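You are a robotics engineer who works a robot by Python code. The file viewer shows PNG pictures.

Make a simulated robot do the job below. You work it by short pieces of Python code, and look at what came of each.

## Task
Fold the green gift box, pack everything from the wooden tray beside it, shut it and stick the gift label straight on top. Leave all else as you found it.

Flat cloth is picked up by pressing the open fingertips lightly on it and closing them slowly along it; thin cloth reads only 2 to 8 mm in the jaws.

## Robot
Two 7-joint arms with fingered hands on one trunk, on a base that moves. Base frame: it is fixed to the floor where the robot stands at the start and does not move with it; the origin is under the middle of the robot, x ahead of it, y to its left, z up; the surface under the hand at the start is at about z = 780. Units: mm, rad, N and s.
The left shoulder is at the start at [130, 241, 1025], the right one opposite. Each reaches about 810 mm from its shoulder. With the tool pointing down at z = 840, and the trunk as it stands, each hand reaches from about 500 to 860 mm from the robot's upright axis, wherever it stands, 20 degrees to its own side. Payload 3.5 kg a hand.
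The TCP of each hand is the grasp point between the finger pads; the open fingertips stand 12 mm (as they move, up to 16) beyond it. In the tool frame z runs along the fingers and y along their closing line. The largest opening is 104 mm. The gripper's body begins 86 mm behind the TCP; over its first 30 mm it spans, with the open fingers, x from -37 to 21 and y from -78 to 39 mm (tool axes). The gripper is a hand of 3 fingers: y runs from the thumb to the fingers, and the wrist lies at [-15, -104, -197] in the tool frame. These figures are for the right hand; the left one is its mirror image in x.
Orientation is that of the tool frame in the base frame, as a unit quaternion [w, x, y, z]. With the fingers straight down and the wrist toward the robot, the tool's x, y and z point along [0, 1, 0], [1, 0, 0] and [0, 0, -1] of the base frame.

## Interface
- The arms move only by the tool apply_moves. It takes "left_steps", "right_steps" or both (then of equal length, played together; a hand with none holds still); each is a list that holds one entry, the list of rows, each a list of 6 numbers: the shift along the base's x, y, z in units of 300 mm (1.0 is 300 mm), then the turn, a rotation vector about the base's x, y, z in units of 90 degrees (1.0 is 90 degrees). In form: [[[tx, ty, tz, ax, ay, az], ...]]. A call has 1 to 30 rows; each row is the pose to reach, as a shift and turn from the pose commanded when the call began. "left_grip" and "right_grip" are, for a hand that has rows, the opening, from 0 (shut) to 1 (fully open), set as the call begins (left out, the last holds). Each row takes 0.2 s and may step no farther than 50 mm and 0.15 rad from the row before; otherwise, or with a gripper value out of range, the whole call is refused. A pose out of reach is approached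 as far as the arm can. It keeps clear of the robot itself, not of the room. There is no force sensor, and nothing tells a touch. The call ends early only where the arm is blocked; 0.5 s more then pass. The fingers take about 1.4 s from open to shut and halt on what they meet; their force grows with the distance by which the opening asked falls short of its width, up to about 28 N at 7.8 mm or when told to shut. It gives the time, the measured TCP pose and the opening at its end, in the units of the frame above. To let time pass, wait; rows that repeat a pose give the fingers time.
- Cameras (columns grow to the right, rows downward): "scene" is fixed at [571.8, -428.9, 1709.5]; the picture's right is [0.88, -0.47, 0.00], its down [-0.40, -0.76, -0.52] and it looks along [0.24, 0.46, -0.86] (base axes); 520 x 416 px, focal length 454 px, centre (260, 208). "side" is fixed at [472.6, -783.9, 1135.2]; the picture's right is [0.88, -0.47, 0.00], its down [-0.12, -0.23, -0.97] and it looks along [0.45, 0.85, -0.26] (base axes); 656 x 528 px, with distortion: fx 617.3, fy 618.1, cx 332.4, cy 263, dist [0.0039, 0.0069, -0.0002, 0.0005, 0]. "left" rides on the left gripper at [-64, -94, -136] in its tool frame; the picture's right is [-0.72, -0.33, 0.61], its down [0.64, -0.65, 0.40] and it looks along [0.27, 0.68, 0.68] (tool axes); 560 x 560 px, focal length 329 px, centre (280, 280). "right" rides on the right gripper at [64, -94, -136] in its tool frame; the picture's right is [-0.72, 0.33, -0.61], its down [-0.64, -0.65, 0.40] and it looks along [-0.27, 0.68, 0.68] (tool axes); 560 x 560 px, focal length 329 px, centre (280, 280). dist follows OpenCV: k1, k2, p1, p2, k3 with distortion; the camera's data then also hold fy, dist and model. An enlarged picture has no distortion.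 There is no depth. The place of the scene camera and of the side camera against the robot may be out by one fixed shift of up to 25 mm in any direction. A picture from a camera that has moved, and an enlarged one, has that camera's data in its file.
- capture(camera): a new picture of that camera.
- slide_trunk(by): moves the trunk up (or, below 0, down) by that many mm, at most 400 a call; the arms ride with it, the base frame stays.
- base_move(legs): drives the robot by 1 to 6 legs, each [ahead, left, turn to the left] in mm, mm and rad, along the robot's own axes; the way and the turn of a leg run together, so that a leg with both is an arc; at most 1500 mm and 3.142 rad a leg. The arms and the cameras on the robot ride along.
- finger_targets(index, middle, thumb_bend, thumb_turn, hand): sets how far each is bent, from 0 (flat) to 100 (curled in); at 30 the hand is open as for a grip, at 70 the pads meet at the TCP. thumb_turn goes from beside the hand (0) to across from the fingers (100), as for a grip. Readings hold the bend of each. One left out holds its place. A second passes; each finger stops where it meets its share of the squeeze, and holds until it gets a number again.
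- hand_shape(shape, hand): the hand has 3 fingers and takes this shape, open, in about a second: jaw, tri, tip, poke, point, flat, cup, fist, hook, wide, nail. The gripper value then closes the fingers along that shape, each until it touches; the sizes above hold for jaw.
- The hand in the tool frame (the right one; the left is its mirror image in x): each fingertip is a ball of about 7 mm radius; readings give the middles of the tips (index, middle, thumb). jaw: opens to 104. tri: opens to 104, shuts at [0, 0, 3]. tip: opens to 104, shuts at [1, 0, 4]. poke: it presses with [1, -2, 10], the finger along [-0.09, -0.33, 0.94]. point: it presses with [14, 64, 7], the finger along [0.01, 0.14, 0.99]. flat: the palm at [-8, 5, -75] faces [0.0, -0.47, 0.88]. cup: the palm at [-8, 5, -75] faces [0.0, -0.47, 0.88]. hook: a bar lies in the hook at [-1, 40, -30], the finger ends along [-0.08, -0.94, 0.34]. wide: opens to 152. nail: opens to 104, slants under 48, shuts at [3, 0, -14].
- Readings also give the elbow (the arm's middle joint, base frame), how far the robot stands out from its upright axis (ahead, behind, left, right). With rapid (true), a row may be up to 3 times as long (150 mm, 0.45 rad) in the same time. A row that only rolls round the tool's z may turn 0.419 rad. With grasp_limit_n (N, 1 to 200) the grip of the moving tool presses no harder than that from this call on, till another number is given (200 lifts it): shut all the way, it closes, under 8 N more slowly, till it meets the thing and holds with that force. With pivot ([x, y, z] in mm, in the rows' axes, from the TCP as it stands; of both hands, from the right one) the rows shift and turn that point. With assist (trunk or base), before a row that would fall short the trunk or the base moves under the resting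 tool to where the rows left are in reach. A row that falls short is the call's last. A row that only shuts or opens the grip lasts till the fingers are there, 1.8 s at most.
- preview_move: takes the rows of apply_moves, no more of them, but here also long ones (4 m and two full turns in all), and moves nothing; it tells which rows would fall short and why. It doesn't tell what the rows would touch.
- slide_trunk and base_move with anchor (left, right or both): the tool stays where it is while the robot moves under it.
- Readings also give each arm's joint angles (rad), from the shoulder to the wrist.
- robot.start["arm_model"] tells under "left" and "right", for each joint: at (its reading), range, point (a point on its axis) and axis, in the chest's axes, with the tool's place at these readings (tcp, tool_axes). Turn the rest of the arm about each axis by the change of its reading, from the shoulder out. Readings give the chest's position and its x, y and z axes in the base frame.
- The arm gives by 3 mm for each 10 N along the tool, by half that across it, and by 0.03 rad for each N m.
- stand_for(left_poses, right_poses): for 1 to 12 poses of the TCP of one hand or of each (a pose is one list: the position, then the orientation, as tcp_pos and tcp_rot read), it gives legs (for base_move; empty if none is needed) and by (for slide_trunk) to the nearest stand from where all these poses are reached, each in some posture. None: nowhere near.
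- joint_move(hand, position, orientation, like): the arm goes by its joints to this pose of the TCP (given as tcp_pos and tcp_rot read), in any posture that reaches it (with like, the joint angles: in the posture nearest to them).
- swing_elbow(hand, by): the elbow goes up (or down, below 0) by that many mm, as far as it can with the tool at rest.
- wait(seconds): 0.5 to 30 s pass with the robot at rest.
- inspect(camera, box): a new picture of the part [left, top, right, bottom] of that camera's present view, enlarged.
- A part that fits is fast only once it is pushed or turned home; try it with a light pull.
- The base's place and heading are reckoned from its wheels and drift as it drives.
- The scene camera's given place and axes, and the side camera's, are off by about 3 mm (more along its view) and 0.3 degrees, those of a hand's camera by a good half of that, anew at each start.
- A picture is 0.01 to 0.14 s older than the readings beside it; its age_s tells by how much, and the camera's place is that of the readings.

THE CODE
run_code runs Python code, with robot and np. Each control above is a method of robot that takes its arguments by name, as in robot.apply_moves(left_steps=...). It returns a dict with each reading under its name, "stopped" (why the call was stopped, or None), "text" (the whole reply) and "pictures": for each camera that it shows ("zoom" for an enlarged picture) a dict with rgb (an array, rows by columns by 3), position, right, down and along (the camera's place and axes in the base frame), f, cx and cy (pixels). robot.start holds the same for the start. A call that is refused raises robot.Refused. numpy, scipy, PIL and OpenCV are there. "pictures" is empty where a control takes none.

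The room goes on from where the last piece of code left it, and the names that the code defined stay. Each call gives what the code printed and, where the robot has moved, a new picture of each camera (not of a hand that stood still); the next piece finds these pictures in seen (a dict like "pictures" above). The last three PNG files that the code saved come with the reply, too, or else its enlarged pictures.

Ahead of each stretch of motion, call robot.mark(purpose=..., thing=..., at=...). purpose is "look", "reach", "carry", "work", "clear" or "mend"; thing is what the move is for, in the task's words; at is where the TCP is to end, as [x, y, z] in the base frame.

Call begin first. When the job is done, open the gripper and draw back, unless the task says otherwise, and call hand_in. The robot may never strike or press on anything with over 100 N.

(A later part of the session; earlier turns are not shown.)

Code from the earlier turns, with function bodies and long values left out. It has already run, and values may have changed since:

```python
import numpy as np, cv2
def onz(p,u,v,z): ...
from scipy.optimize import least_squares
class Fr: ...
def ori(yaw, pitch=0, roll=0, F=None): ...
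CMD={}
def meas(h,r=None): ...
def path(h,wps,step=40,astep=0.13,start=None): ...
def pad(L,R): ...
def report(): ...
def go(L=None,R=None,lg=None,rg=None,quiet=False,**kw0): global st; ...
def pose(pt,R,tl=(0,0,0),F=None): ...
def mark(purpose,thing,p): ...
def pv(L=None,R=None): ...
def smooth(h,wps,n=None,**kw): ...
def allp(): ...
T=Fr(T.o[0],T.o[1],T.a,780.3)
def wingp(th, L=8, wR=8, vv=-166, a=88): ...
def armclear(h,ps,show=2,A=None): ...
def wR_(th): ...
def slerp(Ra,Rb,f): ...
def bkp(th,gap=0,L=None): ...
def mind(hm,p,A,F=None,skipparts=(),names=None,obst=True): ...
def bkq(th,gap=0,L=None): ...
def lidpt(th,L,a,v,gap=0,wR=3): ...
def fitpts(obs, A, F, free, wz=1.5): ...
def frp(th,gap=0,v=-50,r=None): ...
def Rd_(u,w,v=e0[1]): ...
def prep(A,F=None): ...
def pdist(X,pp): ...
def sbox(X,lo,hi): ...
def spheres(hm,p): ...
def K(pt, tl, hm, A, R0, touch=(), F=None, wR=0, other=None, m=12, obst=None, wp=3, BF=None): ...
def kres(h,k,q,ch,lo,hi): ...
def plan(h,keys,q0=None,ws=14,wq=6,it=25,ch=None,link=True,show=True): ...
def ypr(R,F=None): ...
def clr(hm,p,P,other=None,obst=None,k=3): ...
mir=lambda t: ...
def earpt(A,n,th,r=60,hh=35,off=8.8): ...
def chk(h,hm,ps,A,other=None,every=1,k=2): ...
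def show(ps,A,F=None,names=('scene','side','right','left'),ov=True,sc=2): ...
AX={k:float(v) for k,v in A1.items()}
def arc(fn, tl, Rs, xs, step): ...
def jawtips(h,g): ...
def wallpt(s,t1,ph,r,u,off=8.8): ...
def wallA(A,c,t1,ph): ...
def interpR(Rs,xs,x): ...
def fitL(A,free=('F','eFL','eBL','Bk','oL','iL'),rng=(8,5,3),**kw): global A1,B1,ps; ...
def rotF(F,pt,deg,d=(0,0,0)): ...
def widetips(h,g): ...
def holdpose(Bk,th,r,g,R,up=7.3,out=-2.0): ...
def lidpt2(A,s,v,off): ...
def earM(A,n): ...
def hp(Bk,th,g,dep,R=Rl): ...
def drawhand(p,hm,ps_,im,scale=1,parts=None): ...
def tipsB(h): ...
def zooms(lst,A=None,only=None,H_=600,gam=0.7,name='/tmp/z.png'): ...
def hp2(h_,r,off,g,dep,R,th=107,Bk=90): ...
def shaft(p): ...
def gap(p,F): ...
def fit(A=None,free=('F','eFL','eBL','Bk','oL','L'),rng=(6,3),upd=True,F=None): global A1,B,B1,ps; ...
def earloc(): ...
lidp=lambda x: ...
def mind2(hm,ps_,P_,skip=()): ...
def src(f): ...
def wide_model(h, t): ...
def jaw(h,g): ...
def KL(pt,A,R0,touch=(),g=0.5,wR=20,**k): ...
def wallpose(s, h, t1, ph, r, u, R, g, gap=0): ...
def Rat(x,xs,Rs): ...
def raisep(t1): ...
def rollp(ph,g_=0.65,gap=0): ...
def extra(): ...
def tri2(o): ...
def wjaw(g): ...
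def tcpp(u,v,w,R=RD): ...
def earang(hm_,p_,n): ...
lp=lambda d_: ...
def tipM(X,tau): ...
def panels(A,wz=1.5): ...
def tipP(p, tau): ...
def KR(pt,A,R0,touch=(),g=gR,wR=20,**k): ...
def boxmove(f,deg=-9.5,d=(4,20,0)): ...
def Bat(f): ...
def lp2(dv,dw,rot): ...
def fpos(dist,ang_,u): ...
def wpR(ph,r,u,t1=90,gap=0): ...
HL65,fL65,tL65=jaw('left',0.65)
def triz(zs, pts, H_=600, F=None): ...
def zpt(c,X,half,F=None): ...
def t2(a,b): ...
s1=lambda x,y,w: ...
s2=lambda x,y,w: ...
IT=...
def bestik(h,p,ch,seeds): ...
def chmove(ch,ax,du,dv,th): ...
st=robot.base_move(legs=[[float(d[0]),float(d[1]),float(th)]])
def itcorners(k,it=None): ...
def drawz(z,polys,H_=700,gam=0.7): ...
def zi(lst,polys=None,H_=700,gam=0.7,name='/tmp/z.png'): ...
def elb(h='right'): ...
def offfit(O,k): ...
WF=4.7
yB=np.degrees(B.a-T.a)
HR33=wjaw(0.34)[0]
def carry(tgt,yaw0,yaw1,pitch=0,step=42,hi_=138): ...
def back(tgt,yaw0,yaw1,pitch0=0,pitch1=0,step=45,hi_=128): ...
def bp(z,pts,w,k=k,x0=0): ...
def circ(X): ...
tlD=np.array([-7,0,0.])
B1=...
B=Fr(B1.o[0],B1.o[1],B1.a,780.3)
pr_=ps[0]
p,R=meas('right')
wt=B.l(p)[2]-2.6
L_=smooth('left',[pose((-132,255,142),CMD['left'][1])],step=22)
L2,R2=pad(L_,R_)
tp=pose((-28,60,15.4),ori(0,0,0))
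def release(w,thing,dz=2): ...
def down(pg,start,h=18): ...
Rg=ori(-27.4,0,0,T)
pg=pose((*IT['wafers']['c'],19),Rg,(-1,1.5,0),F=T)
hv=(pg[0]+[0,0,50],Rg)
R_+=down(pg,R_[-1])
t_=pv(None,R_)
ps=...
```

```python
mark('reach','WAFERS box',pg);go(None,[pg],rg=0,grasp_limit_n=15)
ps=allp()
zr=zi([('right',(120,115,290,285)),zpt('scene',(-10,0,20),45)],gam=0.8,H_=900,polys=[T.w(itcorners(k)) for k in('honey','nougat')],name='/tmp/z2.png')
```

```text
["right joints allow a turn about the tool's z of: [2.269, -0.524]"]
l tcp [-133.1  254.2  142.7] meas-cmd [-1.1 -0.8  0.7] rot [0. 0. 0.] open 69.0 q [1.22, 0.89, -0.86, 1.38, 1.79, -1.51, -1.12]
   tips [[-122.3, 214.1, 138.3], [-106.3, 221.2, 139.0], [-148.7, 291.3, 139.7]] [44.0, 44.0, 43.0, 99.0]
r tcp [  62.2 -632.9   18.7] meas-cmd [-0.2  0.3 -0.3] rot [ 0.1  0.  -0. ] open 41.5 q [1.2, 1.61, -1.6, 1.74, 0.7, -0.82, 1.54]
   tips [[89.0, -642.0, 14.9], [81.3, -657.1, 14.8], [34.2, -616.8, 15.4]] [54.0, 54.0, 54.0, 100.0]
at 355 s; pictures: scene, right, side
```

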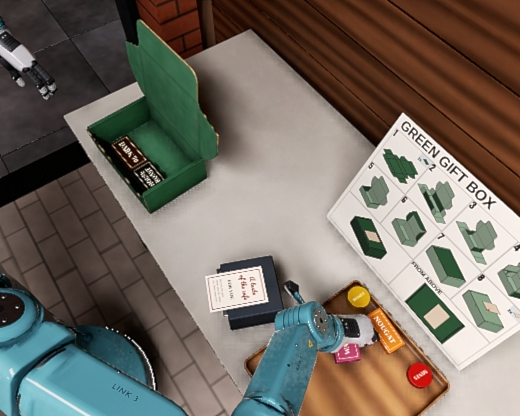

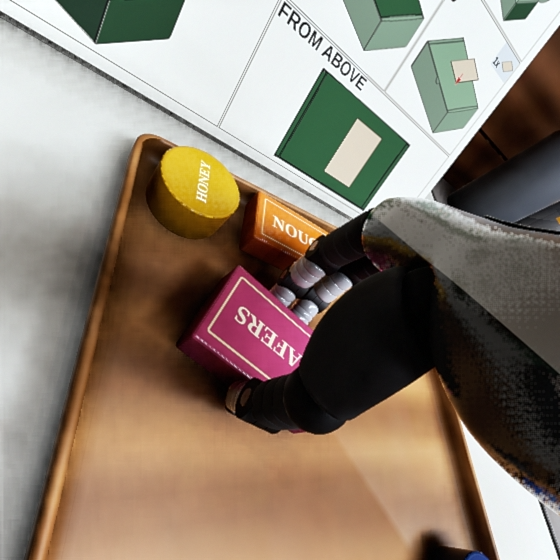

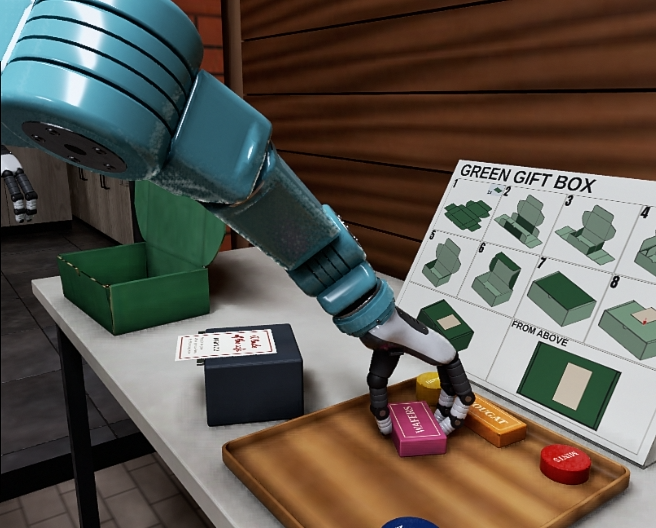

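View /tmp/z2.png

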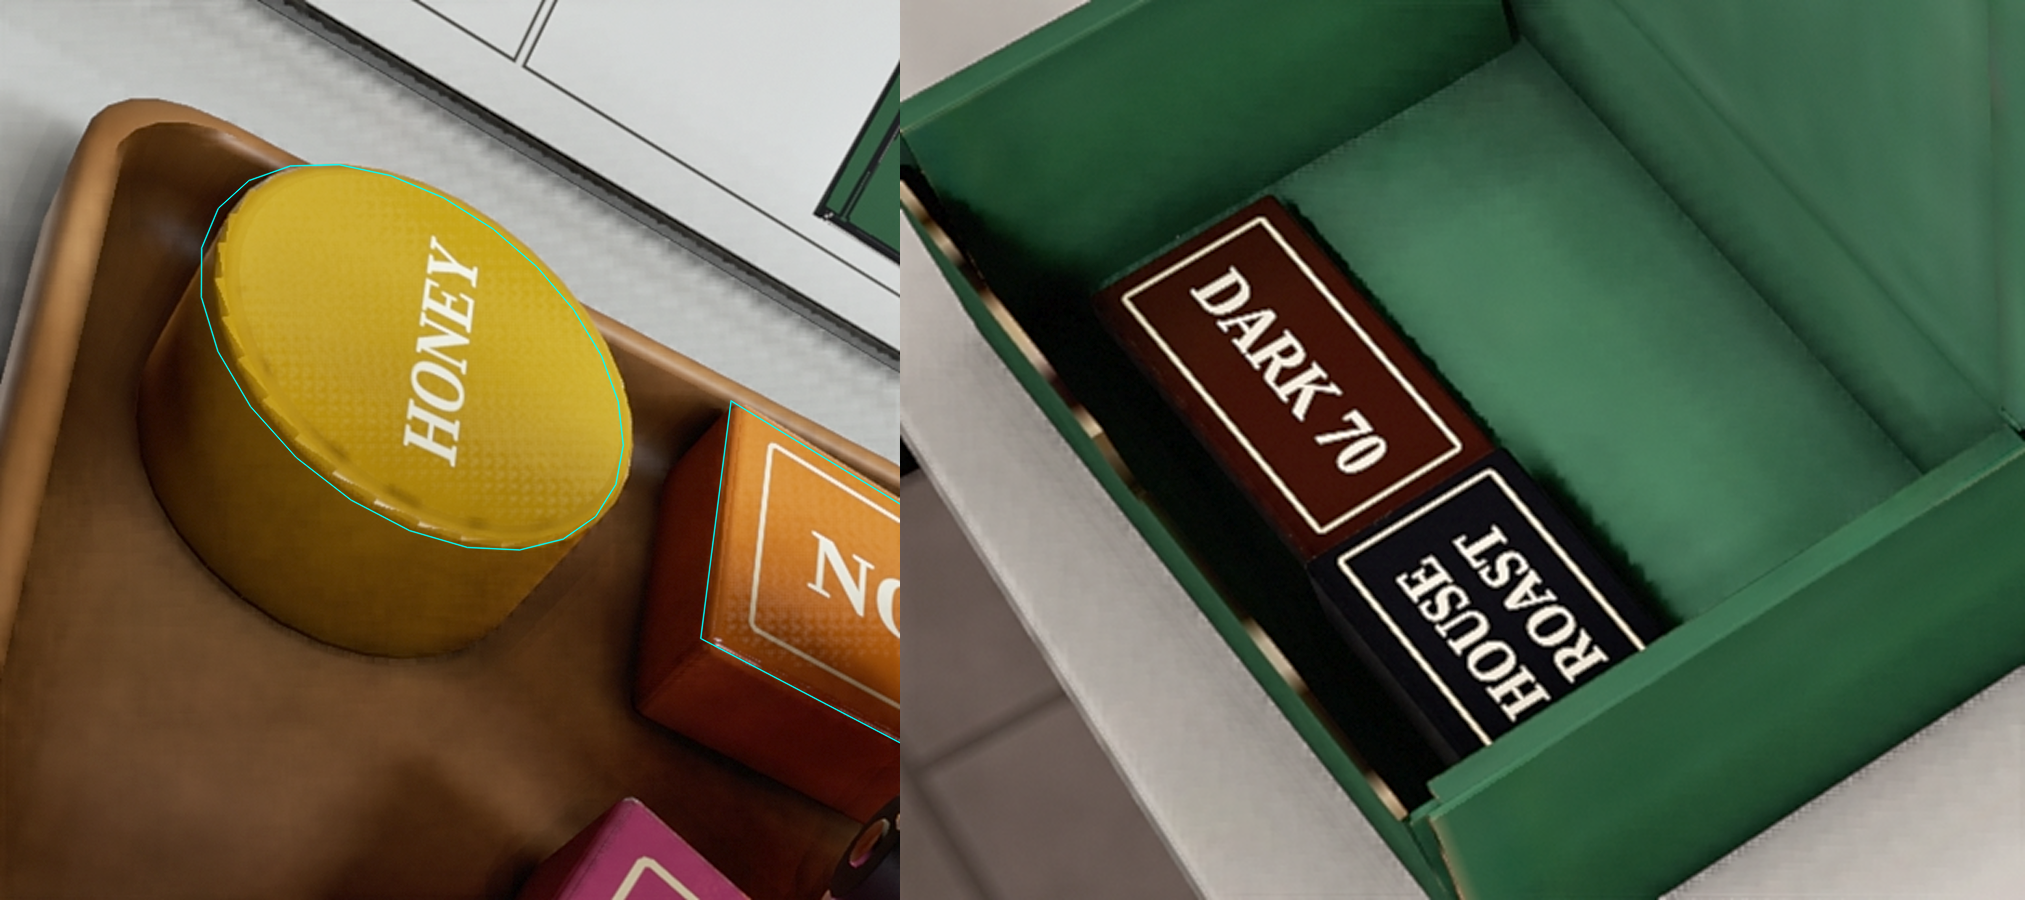

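```python
print('honey',circ(bp(zr[0],[(330,165),(480,215),(630,410),(590,525),(480,546),(330,470),(218,270),(250,185)],26.8)))
print('left rim outer/inner',bp(zr[0],[(80,135),(5,400),(118,160),(10,650)],17).tolist())
print('back rim outer/inner',bp(zr[0],[(230,118),(895,462),(215,135),(690,385)],17).tolist())
print('nougat',bp(zr[0],[(733,402),(715,645)],21.3).tolist())
tp=pose((-25.5,46,26.3),ori(0,0,0),(-1,0,0));tg=(tp[0]+[0,0,88],tp[1])
R_=carry(tg,-27.4,yB);R_+=path('right',[(tp[0]+[0,0,22],tp[1],24),(tp[0]+[0,0,6],tp[1],16),(*tp,6)],start=R_[-1]);t_=pv(None,R_)
print(len(R_),t_);chk('right',HR33,R_,AX,every=3,other=(HL65,[meas('left')]))
if t_=='ok':
    mark('carry','WAFERS box',tp);go(None,R_);print(elb())
    ps=allp();zs=zi([('right',(100,180,400,480)),zpt('left',(-30,20,10),55)],polys=[],gam=0.5)
```

```text
honey (array([  88.1, -535.9]), np.float64(46.2))
left rim outer/inner [[105.1, -500.2, 17.0], [69.0, -499.7, 17.0], [104.2, -504.1, 17.0], [43.4, -504.7, 17.0]]
back rim outer/inner [[118.0, -513.8, 17.0], [117.5, -606.5, 17.0], [114.4, -512.6, 17.0], [112.7, -573.0, 17.0]]
nougat [[108.4, -576.5, 21.3], [70.1, -573.6, 21.3]]
26 ok
  r 0 [  62. -633.   30.] table/mid3:15 stand/cam:60
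  r 3 [  59. -601.   94.] stand/th3:46 table/mid3:80
  r 6 [  53. -486.  132.] stand/th3:29 label/th3:105
  r 9 [  37. -366.  140.] stand/th3:39 label/th3:58
  r 12 [  -1. -250.  138.] wR/idx1:67 stand/th3:105
  r 15 [ -22. -130.  136.] oR/idx3:38 iR/idx3:39
  r 18 [-35.  -9. 129.] F/th3:37 L/mid1:62
  r 21 [-26.  47.  92.] F/th3:20 L/mid1:49
  r 24 [-26.  47.  32.] base/mid3:15 F/th3:15
  r 25 [-26.  47.  26.] base/mid3:9 table/mid3:12
["right joints allow a turn about the tool's z of: [0.524, -2.094]"]
l tcp [-133.4  254.1  142.9] meas-cmd [-1.4 -0.9  0.9] rot [0. 0. 0.] open 69.0 q [1.22, 0.89, -0.87, 1.37, 1.79, -1.51, -1.13]
   tips [[-122.6, 214.0, 138.5], [-106.6, 221.1, 139.2], [-149.0, 291.3, 139.9]] [44.0, 44.0, 43.0, 99.0]
r tcp [-27.1  45.6  29.1] meas-cmd [-1.6 -1.4  2.8] rot [ 0.1 -0.2 -0.1] open 41.7 q [1.38, -0.12, -1.62, 1.17, 0.59, -1.51, 1.73]
   tips [[0.6, 51.6, 25.4], [-0.1, 34.3, 25.8], [-59.4, 45.0, 25.6]] [55.0, 54.0, 54.0, 100.0]
[-212. -208.  277.]
at 361 s; pictures: scene, right, side, z.png
```

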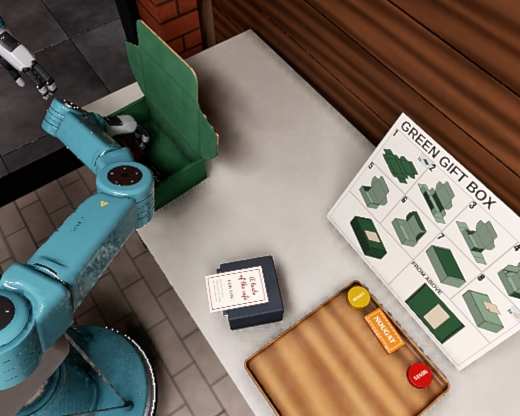

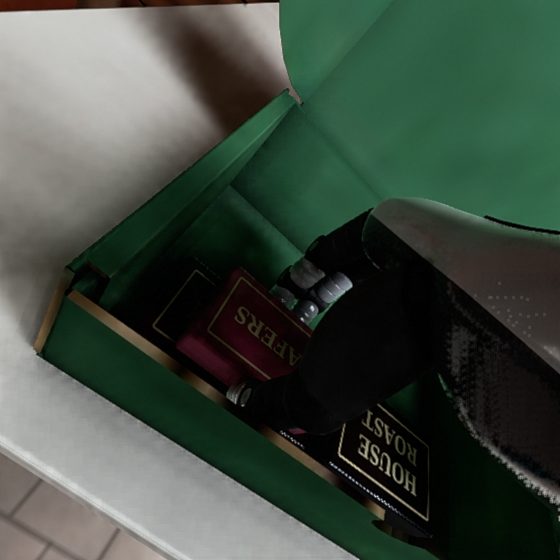

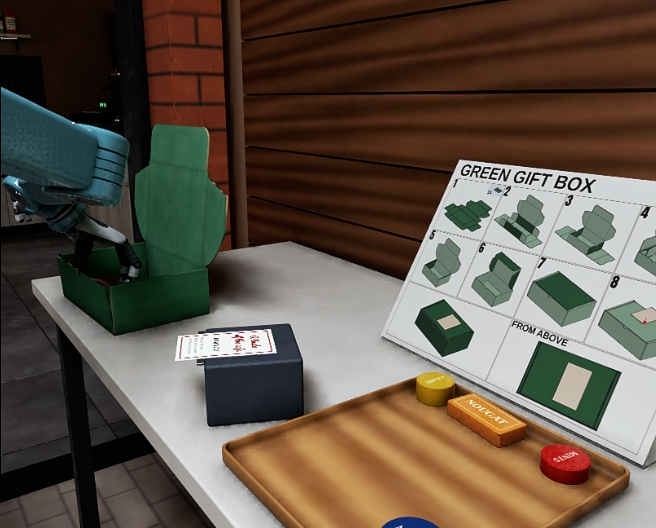

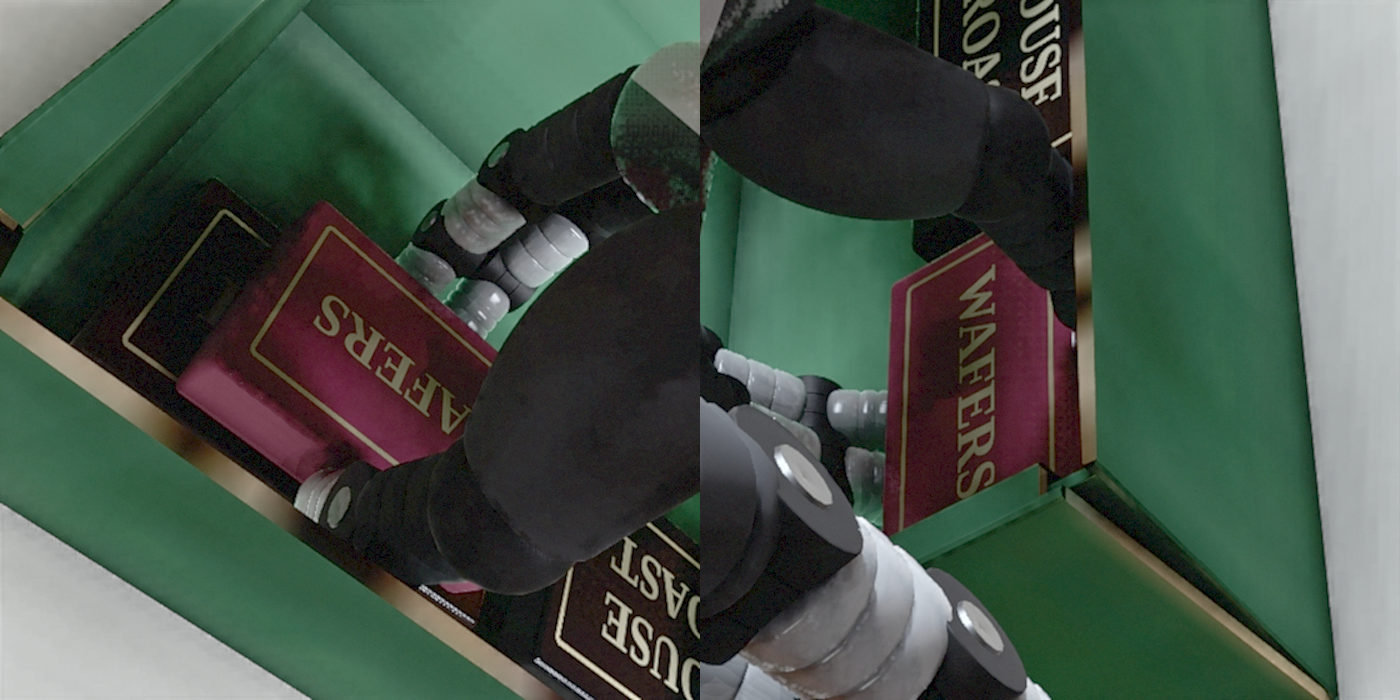

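```python
IT['wafers']['gone']=1;IT['honey'].update(c=(88,-535.7),W=46.3,L=46.3)
Rg=ori(12,0,0,T);pg=pose((*IT['blue']['c'],21),Rg,(-1.5,0,0),F=T);hv=(pg[0]+[0,0,50],Rg)
p1=(CMD['right'][0]+[0,0,2],CMD['right'][1]);sv=CMD['right'];CMD['right']=p1
R_=back(hv,yB,12);R_+=down(pg,R_[-1]);CMD['right']=sv
t_=pv(None,R_);print(len(R_),t_);chk('right',wjaw(0.42)[0],R_,AX,every=3)
if t_=='ok':
    release(57,'WAFERS box');print(st['right_opening'])
    mark('reach','LINDEN tin',pg);go(None,R_[:4],quiet=True);go(None,R_[4:],rg=66/152);print(elb())
    ps=allp();zs=zi([('right',(150,200,400,450)),('side',(330,400,490,528)),zpt('scene',(-10,0,20),45)],gam=0.7,H_=600)
```

```text
27 ok
  r 0 [-26.  47.  41.] F/th3:9 base/mid3:24
  r 3 [-28.  17. 112.] F/th3:23 L/mid1:50
  r 6 [ -23. -112.  127.] oR/mid3:29 iR/mid3:29
  r 9 [ -10. -243.  128.] wR/idx1:63 stand/th3:103
  r 12 [  24. -371.  128.] stand/th3:25 label/th3:35
  r 15 [   7. -499.  125.] stand/th3:22 label/th3:71
  r 18 [ -28. -625.  120.] stand/idx3:73 table/mid3:105
  r 21 [ -67. -744.   78.] table/mid3:63 stand/idx1:185
  r 24 [ -73. -761.   39.] table/mid3:24 stand/idx1:202
  r 26 [ -73. -761.   21.] table/mid3:6 stand/idx1:202
46.4
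["right joints allow a turn about the tool's z of: [0.175, -0.873]"]
l tcp [-133.1  254.2  142.7] meas-cmd [-1.1 -0.8  0.7] rot [0. 0. 0.] open 69.0 q [1.22, 0.89, -0.86, 1.38, 1.79, -1.51, -1.13]
   tips [[-122.3, 214.1, 138.3], [-106.3, 221.2, 139.0], [-148.7, 291.3, 139.7]] [44.0, 44.0, 43.0, 99.0]
r tcp [ -72.6 -763.3   22.1] meas-cmd [ 0.6 -2.   1.1] rot [-0.1  0.1 -0.2] open 65.8 q [1.82, 2.1, -2.14, 1.47, 2.09, -0.52, -0.79]
   tips [[-35.0, -751.7, 17.7], [-32.5, -768.4, 17.5], [-113.7, -769.6, 18.8]] [45.0, 45.0, 45.0, 100.0]
[-449. -676.  351.]
at 368 s; pictures: scene, right, side
```

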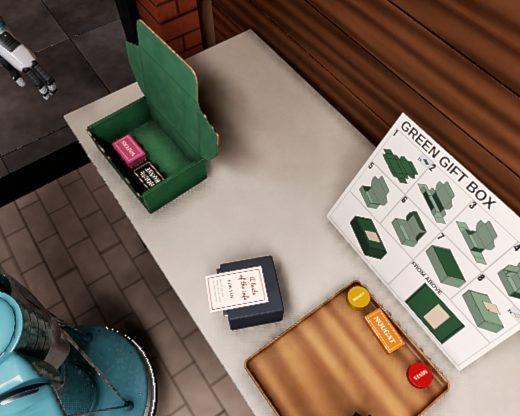

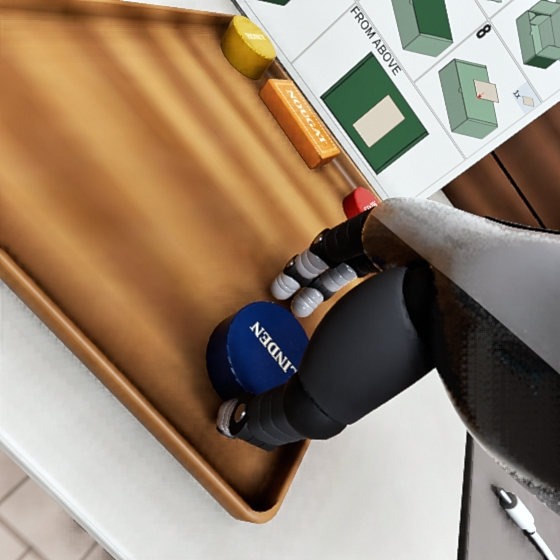

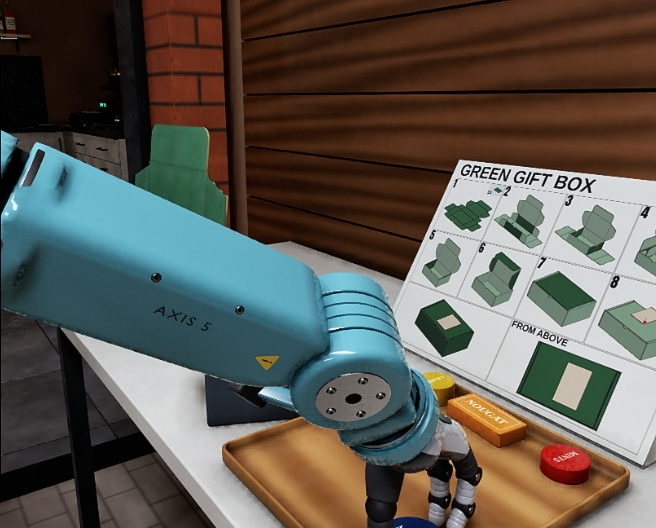

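View /tmp/z.png

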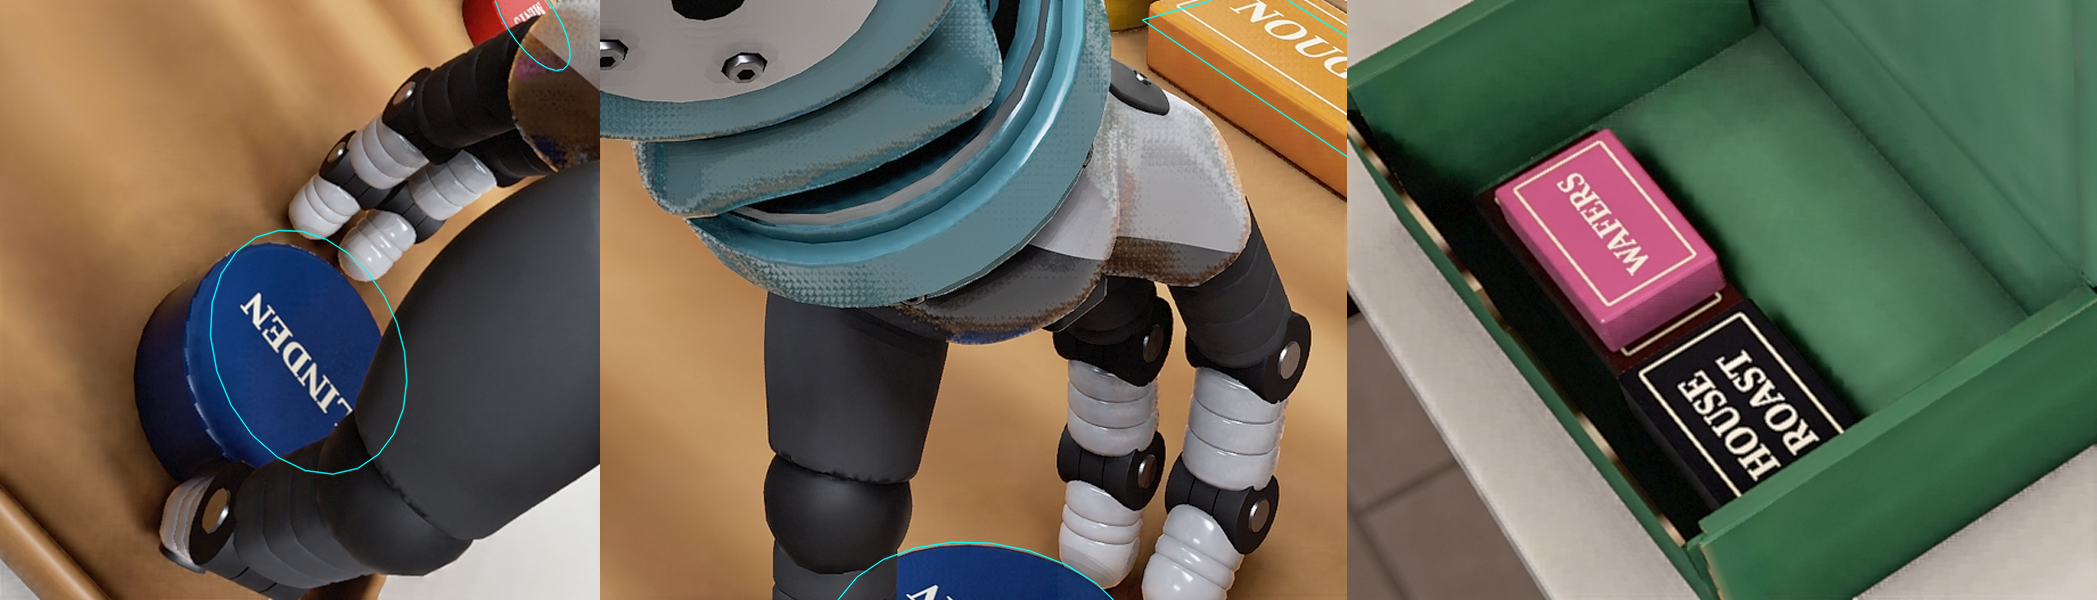

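```python
k6=560/600
def circR(X,r):
    s=least_squares(lambda c:np.linalg.norm(X[:,:2]-c,axis=1)-r,X[:,:2].mean(0));return s.x.round(1),np.abs(s.fun).mean().round(2)
for w in(24,26,28.5):
    X=bp(zs[0],[(275,243),(330,265),(378,335),(210,275),(187,350),(205,425),(240,462)],w,k6);print(w,circ(X),circR(X,26.5))
X=bp(zs[0],[(160,305),(135,370),(145,430),(172,478)],WF,k6);print('foot',circ(X),circR(X,26.5));print(T.l(meas('right')[0]))
```

```text
24 (array([-122.1, -722. ]), np.float64(52.7)) (array([-122.1, -722.2]), np.float64(0.31))
26 (array([-123.7, -721.3]), np.float64(52.0)) (array([-123.7, -721.9]), np.float64(0.39))
28.5 (array([-125.6, -720.4]), np.float64(50.9)) (array([-125.7, -721.5]), np.float64(0.66))
foot (array([-123.3, -722.6]), np.float64(54.3)) (array([-123.8, -722.1]), np.float64(0.15))
[-118.55957902 -722.45175137   22.1       ]
at 368 s; pictures: none, as the robot has not moved
```

```python
pg=(CMD['right'][0]+T.R@np.array([-5,1.8,-1.5]),Rg)
mark('reach','LINDEN tin',pg);go(None,[pg],rg=0,grasp_limit_n=15)
if st['right_opening']>52: go(None,[pg],rg=0)
p,R=meas('right');print(T.l(p))
tp=pose((39,-68,17.5),ori(74,0,0),(-1.5,0,0));tg=(tp[0]+[0,0,98],tp[1])
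R_=carry(tg,12,yB+74);R_+=path('right',[(tp[0]+[0,0,24],tp[1],25),(tp[0]+[0,0,7],tp[1],17),(*tp,7)],start=R_[-1]);t_=pv(None,R_)
print(len(R_),t_);chk('right',HR33,R_,AX,every=2,k=3)
```

```text
["right joints allow a turn about the tool's z of: [0.175, -0.873]"]
l tcp [-133.1  254.2  142.6] meas-cmd [-1.1 -0.8  0.6] rot [0. 0. 0.] open 69.0 q [1.22, 0.89, -0.86, 1.38, 1.79, -1.51, -1.13]
   tips [[-122.3, 214.1, 138.2], [-106.3, 221.2, 138.9], [-148.7, 291.3, 139.6]] [44.0, 44.0, 43.0, 99.0]
r tcp [ -78.8 -759.2   19.7] meas-cmd [-0.7  0.1  0.2] rot [-0.1  0.1 -0.2] open 51.9 q [1.8, 2.12, -2.14, 1.5, 2.08, -0.52, -0.78]
   tips [[-46.9, -748.1, 15.4], [-45.9, -765.8, 15.4], [-112.5, -764.2, 16.9]] [50.0, 51.0, 49.0, 100.0]
[-125.02860281 -718.68721538   19.7       ]
26 ok
  r 0 [ -78. -759.   30.] table/mid3:16 stand/idx1:201 label/cam:254
  r 2 [ -73. -753.   65.] table/mid3:50 stand/idx1:194 label/cam:262
  r 4 [ -49. -687.  103.] table/mid3:88 stand/idx2:126 label/idx2:214
  r 6 [ -23. -612.  126.] stand/idx3:56 table/mid3:111 label/th2:159
  r 8 [  -1. -532.  132.] stand/idx3:29 label/th3:104 table/mid3:117
  r 10 [  21. -453.  137.] stand/mid3:33 label/th3:84 table/mid3:122
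  r 12 [  28. -371.  140.] stand/th3:37 label/th3:62 table/mid3:125
  r 14 [  16. -289.  139.] stand/th3:57 wR/mid1:64 label/th3:73
  r 16 [  13. -207.  134.] wR/mid1:33 L/mid1:54 oR/idx3:57
  r 18 [  27. -126.  123.] L/mid1:22 wR/mid3:31 iR/mid3:32
  r 20 [ 38. -68. 115.] L/mid1:15 iR/th3:26 Bk/mid3:27
  r 22 [ 38. -68.  66.] L/mid1:10 Bk/mid2:10 iR/th3:12
  r 24 [ 38. -68.  24.] base/mid3:7 Bk/mid1:8 table/mid3:10
  r 25 [ 38. -68.  17.] base/mid3:-0 table/mid3:3 Bk/mid1:8
at 369 s; pictures: scene, right, side
```

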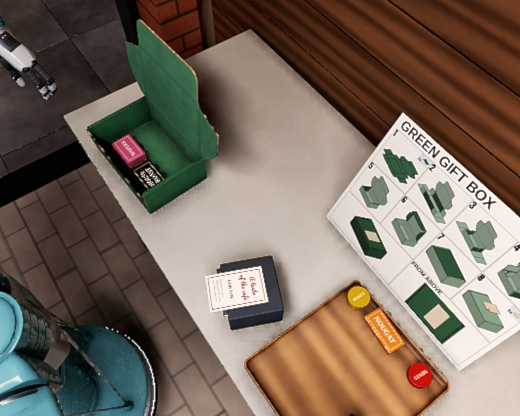

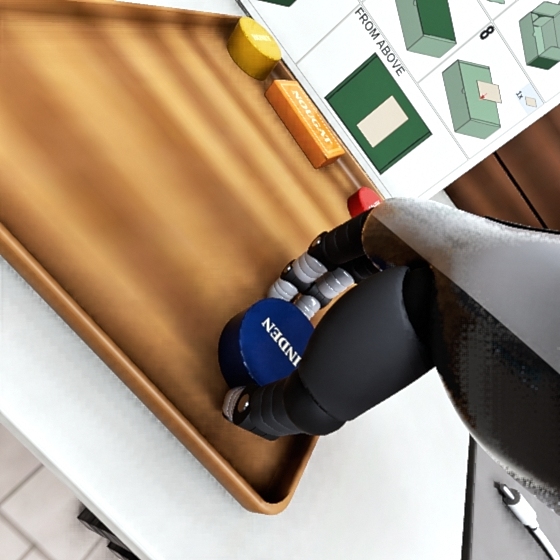

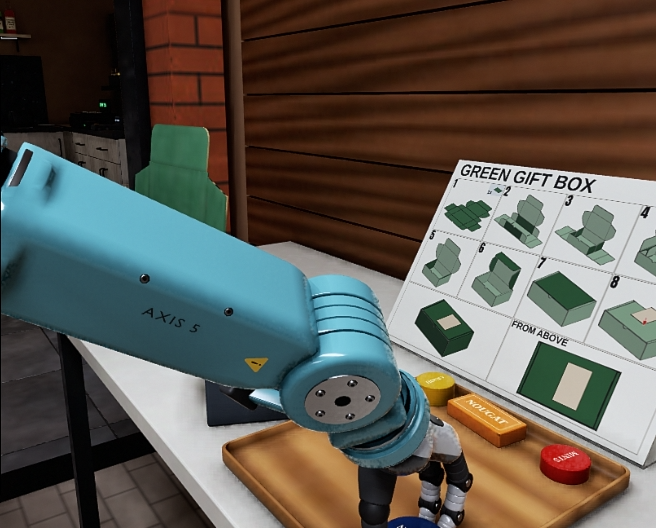

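```python
r_=robot.capture(camera='right');print(r_.get('right_opening'),r_.get('right_bend'))
mark('carry','LINDEN tin',tp)
go(None,R_[:2],quiet=True);print(st['right_opening'])
if 42<st['right_opening']<53:
    go(None,R_[2:]);print(elb())
    ps=allp();zs=zi([('right',(100,180,400,480)),zpt('left',(30,-60,10),45)],polys=[],gam=0.5)
```

```text
None None
45.5
["right joints allow a turn about the tool's z of: [2.443, -0.873]"]
l tcp [-133.4  254.2  142.8] meas-cmd [-1.4 -0.8  0.8] rot [0. 0. 0.] open 69.0 q [1.22, 0.89, -0.87, 1.37, 1.79, -1.51, -1.13]
   tips [[-122.6, 214.1, 138.4], [-106.6, 221.2, 139.1], [-149.0, 291.4, 139.8]] [44.0, 44.0, 43.0, 99.0]
r tcp [ 36.6 -67.   19. ] meas-cmd [-0.9  0.6  1.5] rot [ 0.4 -0.1 -0.1] open 43.1 q [1.36, 0.5, -1.52, 1.39, 1.29, -0.72, -0.04]
   tips [[37.9, -40.0, 15.3], [55.0, -42.3, 14.8], [28.7, -98.9, 15.0]] [55.0, 53.0, 53.0, 100.0]
[-158. -384.  278.]
at 375 s; pictures: scene, right, side, z.png
```

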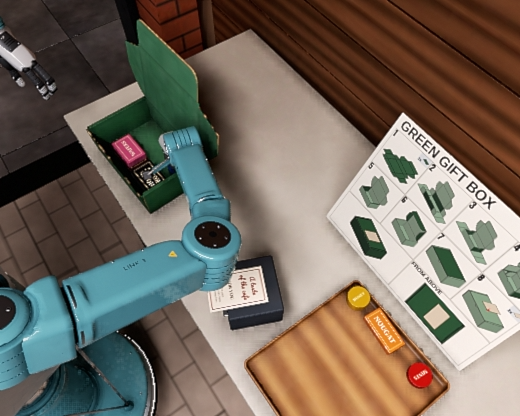

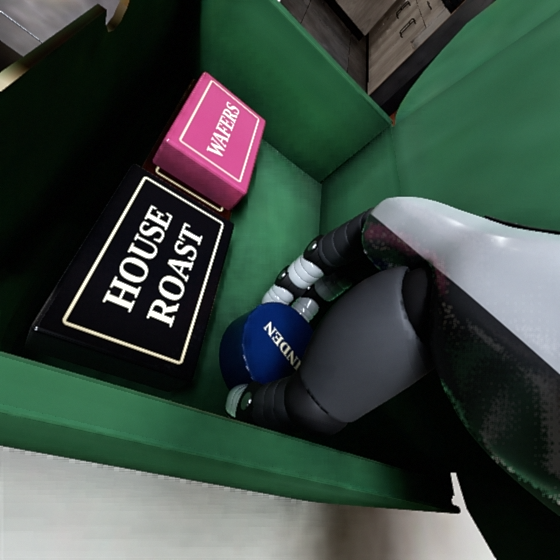

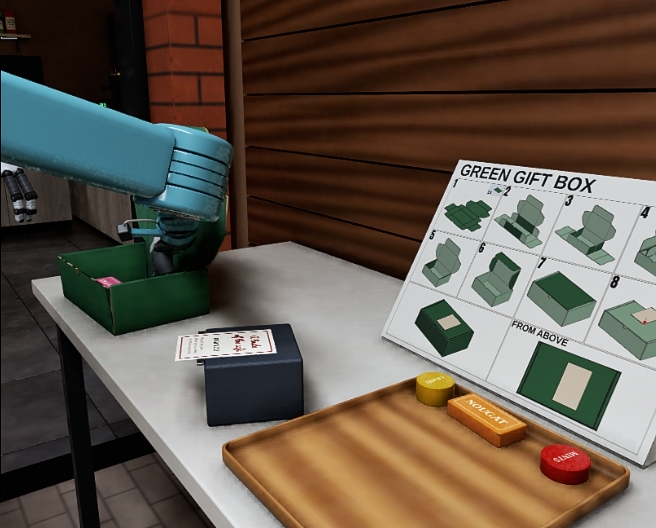

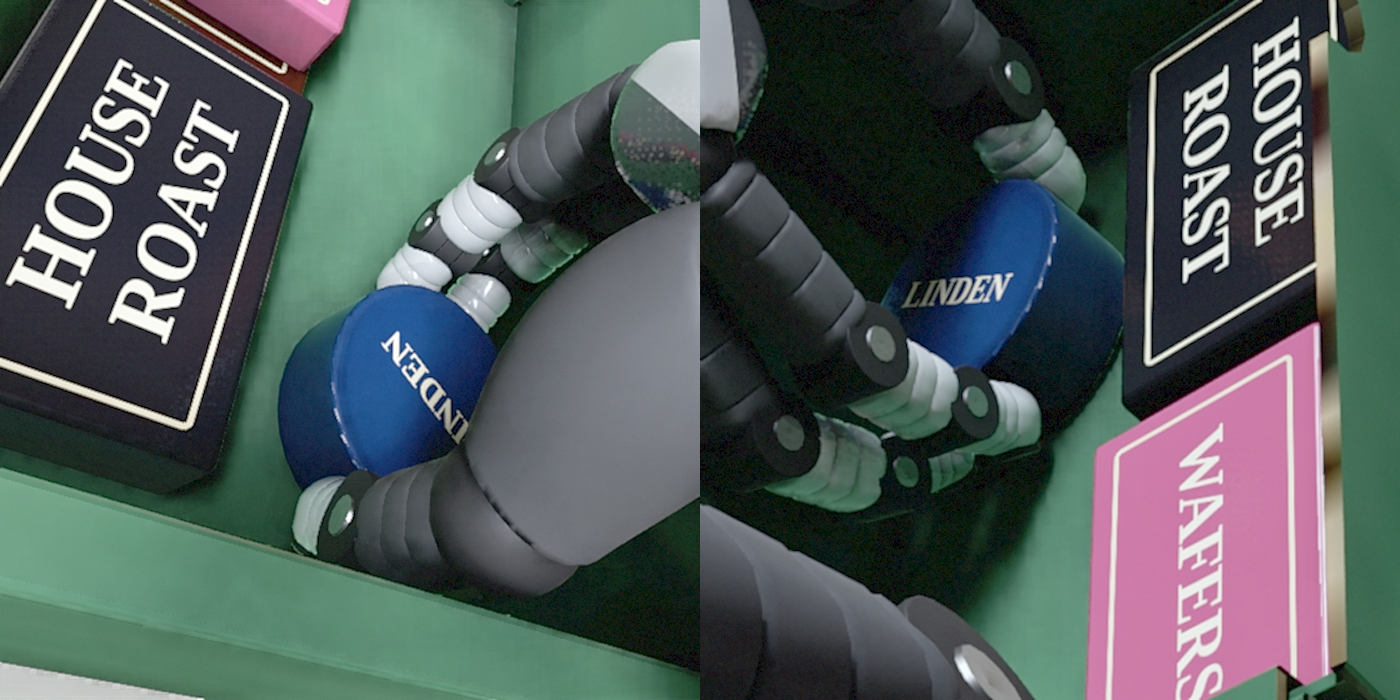

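```python
IT['blue']['gone']=1
Rg=ori(-82,0,0,T);pg=pose((*IT['mints']['c'],17),Rg,(-1.5,1,0),F=T);hv=(pg[0]+[0,0,45],Rg)
R_=back(hv,yB+74,-82);R_+=down(pg,R_[-1],16)
t_=pv(None,R_);print(len(R_),t_);chk('right',wjaw(0.38)[0],R_,AX,every=3)
if t_=='ok':
    release(56,'LINDEN tin',0);print(st['right_opening'])
    mark('reach','MINTS tin',pg);go(None,R_[:-2],quiet=True);report();print(elb())
    ps=allp();zs=zi([('right',(150,200,400,450)),('side',(490,400,650,528)),zpt('scene',(-10,0,20),45)],gam=0.7,H_=600)
```

```text
30 ok
  r 0 [ 38. -68.  30.] Bk/mid1:7 L/mid1:9
  r 3 [ 36. -88. 107.] oR/th3:10 iR/th3:11
  r 6 [  27. -183.  127.] wR/mid1:9 L/mid1:27
  r 9 [  32. -270.  128.] wR/idx1:51 stand/th3:76
  r 12 [  62. -369.  128.] stand/th3:28 label/th3:69
  r 15 [  81. -461.  126.] stand/th3:23 table/mid3:112
  r 18 [  93. -549.  123.] stand/th3:49 table/mid3:109
  r 21 [ 106. -637.  120.] stand/th3:104 table/mid3:105
  r 24 [ 128. -754.   70.] table/mid3:55 stand/wrist:175
  r 27 [ 131. -772.   33.] table/mid3:18 stand/wrist:162
  r 29 [ 131. -772.   17.] table/mid3:2 stand/wrist:152
56.8
l tcp [-133.2  254.3  142.7] meas-cmd [-1.2 -0.7  0.7] rot [0. 0. 0.] open 69.0 q [1.22, 0.89, -0.87, 1.37, 1.79, -1.51, -1.13]
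   tips [[-122.3, 214.2, 138.3], [-106.3, 221.3, 139.0], [-148.8, 291.5, 139.7]] [44.0, 44.0, 43.0, 99.0]
r tcp [ 131.6 -771.    34.4] meas-cmd [0.5 0.6 1.4] rot [ 0.1 -0.2 -0.2] open 56.6 q [1.26, 1.1, -1.36, 0.6, 0.96, -1.18, 1.54]
   tips [[140.6, -805.6, 30.0], [123.0, -806.5, 30.3], [128.5, -733.9, 31.8]] [48.0, 48.0, 48.0, 100.0]
[-204. -553.  312.]
at 382 s; pictures: scene, right, side
```

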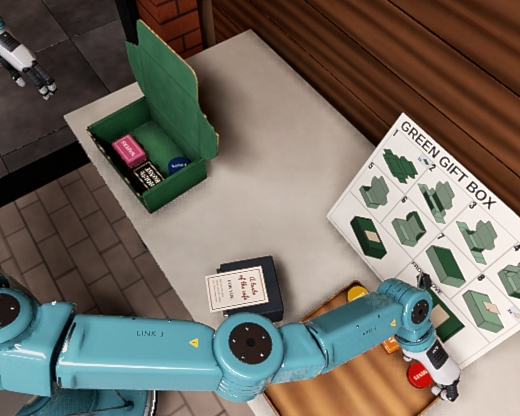

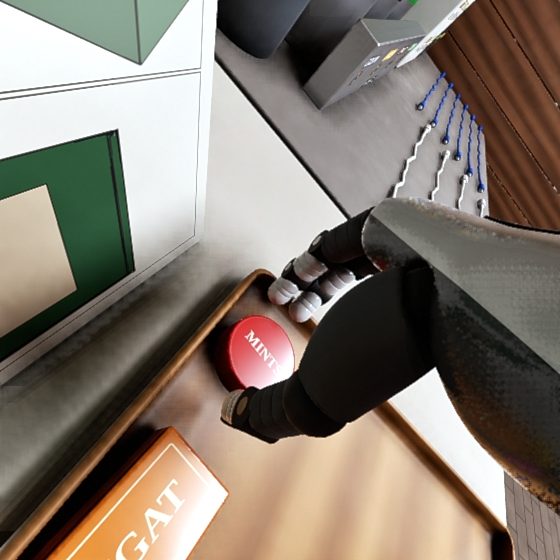

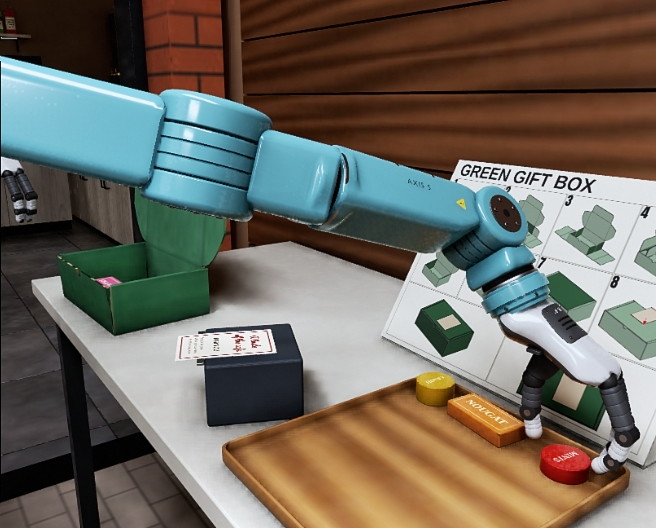

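View /tmp/z.png

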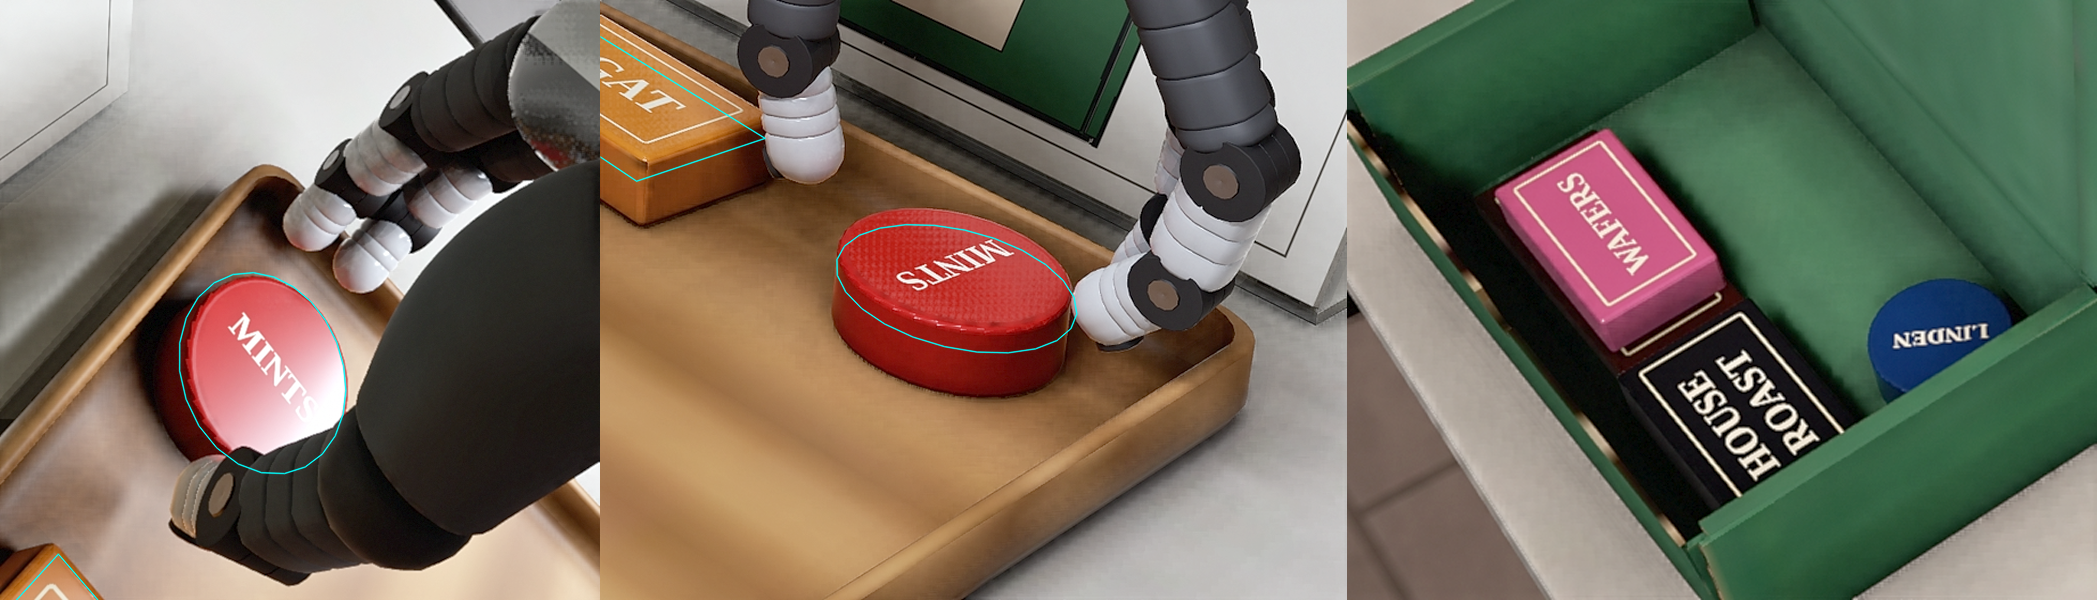

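```python
print('linden',circ(np.array([B.l(onz(zs[2],(x-1347)*416/600,y*416/600,780.3+24.5)) for x,y in[(1868,335),(1890,298),(1945,279),(1995,292),(2010,312),(1880,372)]])))
go(None,R_[-2:],quiet=True);go(None,[pg],rg=0,grasp_limit_n=14)
wg=B.l(meas('right')[0])[2]
tp=pose((33,-2,wg-WF+3-0.7),ori(68,0,0),(-1.5,0,0));tg=(tp[0]+[0,0,100],tp[1])
R_=carry(tg,-82,yB+68);R_+=path('right',[(tp[0]+[0,0,24],tp[1],25),(tp[0]+[0,0,7],tp[1],17),(*tp,7)],start=R_[-1]);t_=pv(None,R_)
print(len(R_),t_);chk('right',HR33,R_,AX,every=3,k=3)
```

```text
linden (array([ 44.3, -68.2]), np.float64(53.8))
["right joints allow a turn about the tool's z of: [0.0, -0.873]"]
l tcp [-131.8  253.8  143.2] meas-cmd [ 0.2 -1.2  1.2] rot [0. 0. 0.] open 69.0 q [1.22, 0.89, -0.87, 1.37, 1.79, -1.51, -1.13]
   tips [[-120.9, 213.7, 138.8], [-104.9, 220.8, 139.5], [-147.4, 291.0, 140.2]] [44.0, 44.0, 43.0, 99.0]
r tcp [ 132.  -770.6   17.8] meas-cmd [0.9 1.1 0.8] rot [-0.  -0.1  0. ] open 38.9 q [1.23, 1.06, -1.35, 0.52, 0.96, -1.13, 1.53]
   tips [[140.1, -793.9, 14.2], [123.6, -798.4, 14.5], [130.6, -742.8, 14.9]] [57.0, 55.0, 54.0, 100.0]
31 ok
  r 0 [ 131. -772.   28.] table/mid3:13 stand/wrist:158 label/wrist:260
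  r 3 [ 121. -737.   90.] table/mid3:75 stand/wrist:177 label/wrist:257
  r 6 [ 100. -619.  126.] stand/th3:91 table/mid3:111 label/th3:211
  r 9 [  86. -511.  133.] stand/th3:39 table/mid3:119 label/th3:145
  r 12 [  72. -404.  140.] stand/th3:37 label/th3:90 table/mid3:125
  r 15 [  46. -317.  139.] stand/th3:57 label/th3:78 wR/idx1:99
  r 18 [  23. -227.  138.] wR/mid1:15 L/mid1:76 oR/idx3:80
  r 21 [  19. -101.  135.] L/mid1:24 oR/th3:37 iR/th3:38
  r 24 [ 32.  -1. 115.] L/mid1:16 Bk/mid3:29 T/wrist:39
  r 27 [32. -1. 58.] L/mid1:10 Bk/mid2:11 T/wrist:33
  r 30 [32. -1. 15.] base/mid3:-2 table/mid3:1 Bk/mid1:9
at 384 s; pictures: scene, right, side
```

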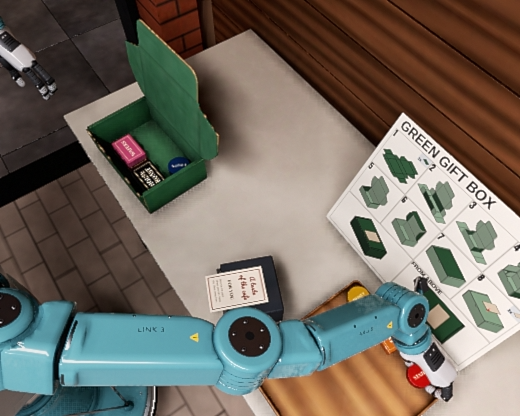

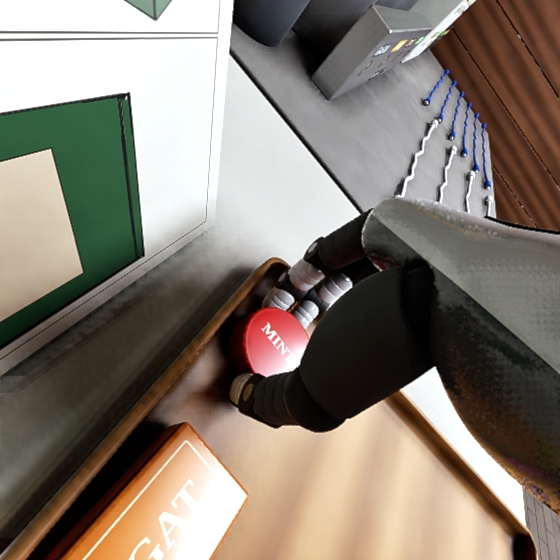

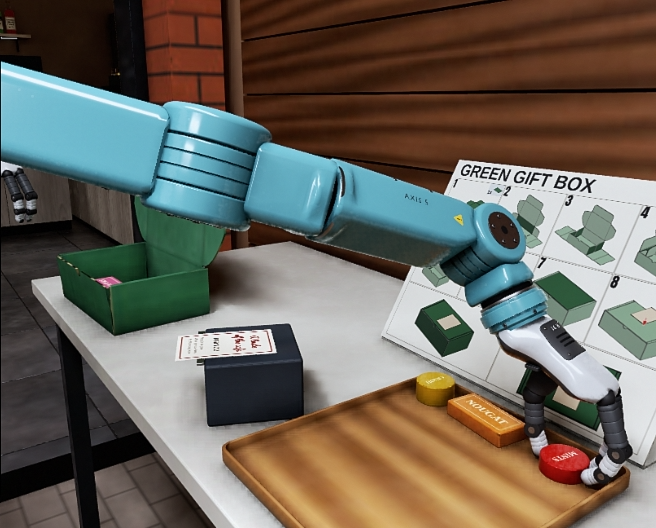

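```python
def minclr(hm,ps_,A,skip=('base','table')):
    P=[p for p in prep(A) if p[0] not in skip];best=(1e9,)
    for i,p in enumerate(ps_):
        X,r=spheres(hm,p)
        for pp in P:
            d=(pdist(X,pp)-r).min()
            if d<best[0]:best=(round(float(d),1),pp[0],i)
    return best
def carry(tgt,yaw0,yaw1,pitch=0,step=42,hi_=138):
    p0=T.l(CMD['right'][0]);t=T.l(tgt[0]);R0=CMD['right'][1];Rm=lambda f:ori(yaw0+(yaw1-yaw0)*f,pitch,0,T)
    um=max(-35,p0[0]*0.3-35)
    W=[pose((p0[0],p0[1],p0[2]+22),R0,F=T),pose((p0[0]+0.08*(um-p0[0]),p0[1]+10,82),Rm(0.05),F=T),pose((p0[0]+0.5*(um-p0[0]),p0[1]+0.4*(-360-p0[1]),126),Rm(0.22),F=T),
       pose((um,-360,hi_+2),Rm(0.55),F=T),pose((min(t[0]-10,-80),-190,hi_),Rm(0.85),F=T)]
    if t[1]>20: W.append(pose((t[0]-10,t[1]-75,hi_-4),Rm(0.97),F=T))
    W.append(tgt)
    return path('right',[(*W[0],11)])+smooth('right',W[1:],step=step,start=W[0])
R_=carry(tg,-82,yB+68);n0=len(R_);R_+=path('right',[(tp[0]+[0,0,24],tp[1],25),(tp[0]+[0,0,7],tp[1],17),(*tp,7)],start=R_[-1]);t_=pv(None,R_)
print(len(R_),t_,minclr(HR33,R_[:n0-2],AX))
if t_=='ok':
    mark('carry','MINTS tin',tp);go(None,R_);print(elb())
    ps=allp();zs=zi([('right',(100,180,400,480)),zpt('left',(30,-30,10),45)],polys=[],gam=0.5)
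```

```text
32 ok (26.5, 'L', 23)
["right joints allow a turn about the tool's z of: [2.094, -3.665]"]
["right joints allow a turn about the tool's z of: [1.92, -0.698]"]
l tcp [-130.8  254.7  142.6] meas-cmd [ 1.2 -0.3  0.6] rot [0. 0. 0.] open 69.0 q [1.22, 0.89, -0.87, 1.37, 1.79, -1.51, -1.13]
   tips [[-119.9, 214.6, 138.2], [-103.9, 221.7, 138.9], [-146.4, 291.9, 139.6]] [44.0, 44.0, 43.0, 99.0]
r tcp [30.8 -1.1 15.6] meas-cmd [-0.8  0.3  0.2] rot [ 0.1 -0.  -0.2] open 39.0 q [1.34, 0.29, -1.5, 1.23, 1.13, -0.76, 0.17]
   tips [[34.4, 23.9, 11.5], [51.3, 18.8, 12.6], [19.6, -26.6, 12.6]] [57.0, 56.0, 55.0, 100.0]
[-163. -320.  266.]
at 392 s; pictures: scene, right, side, z.png
```

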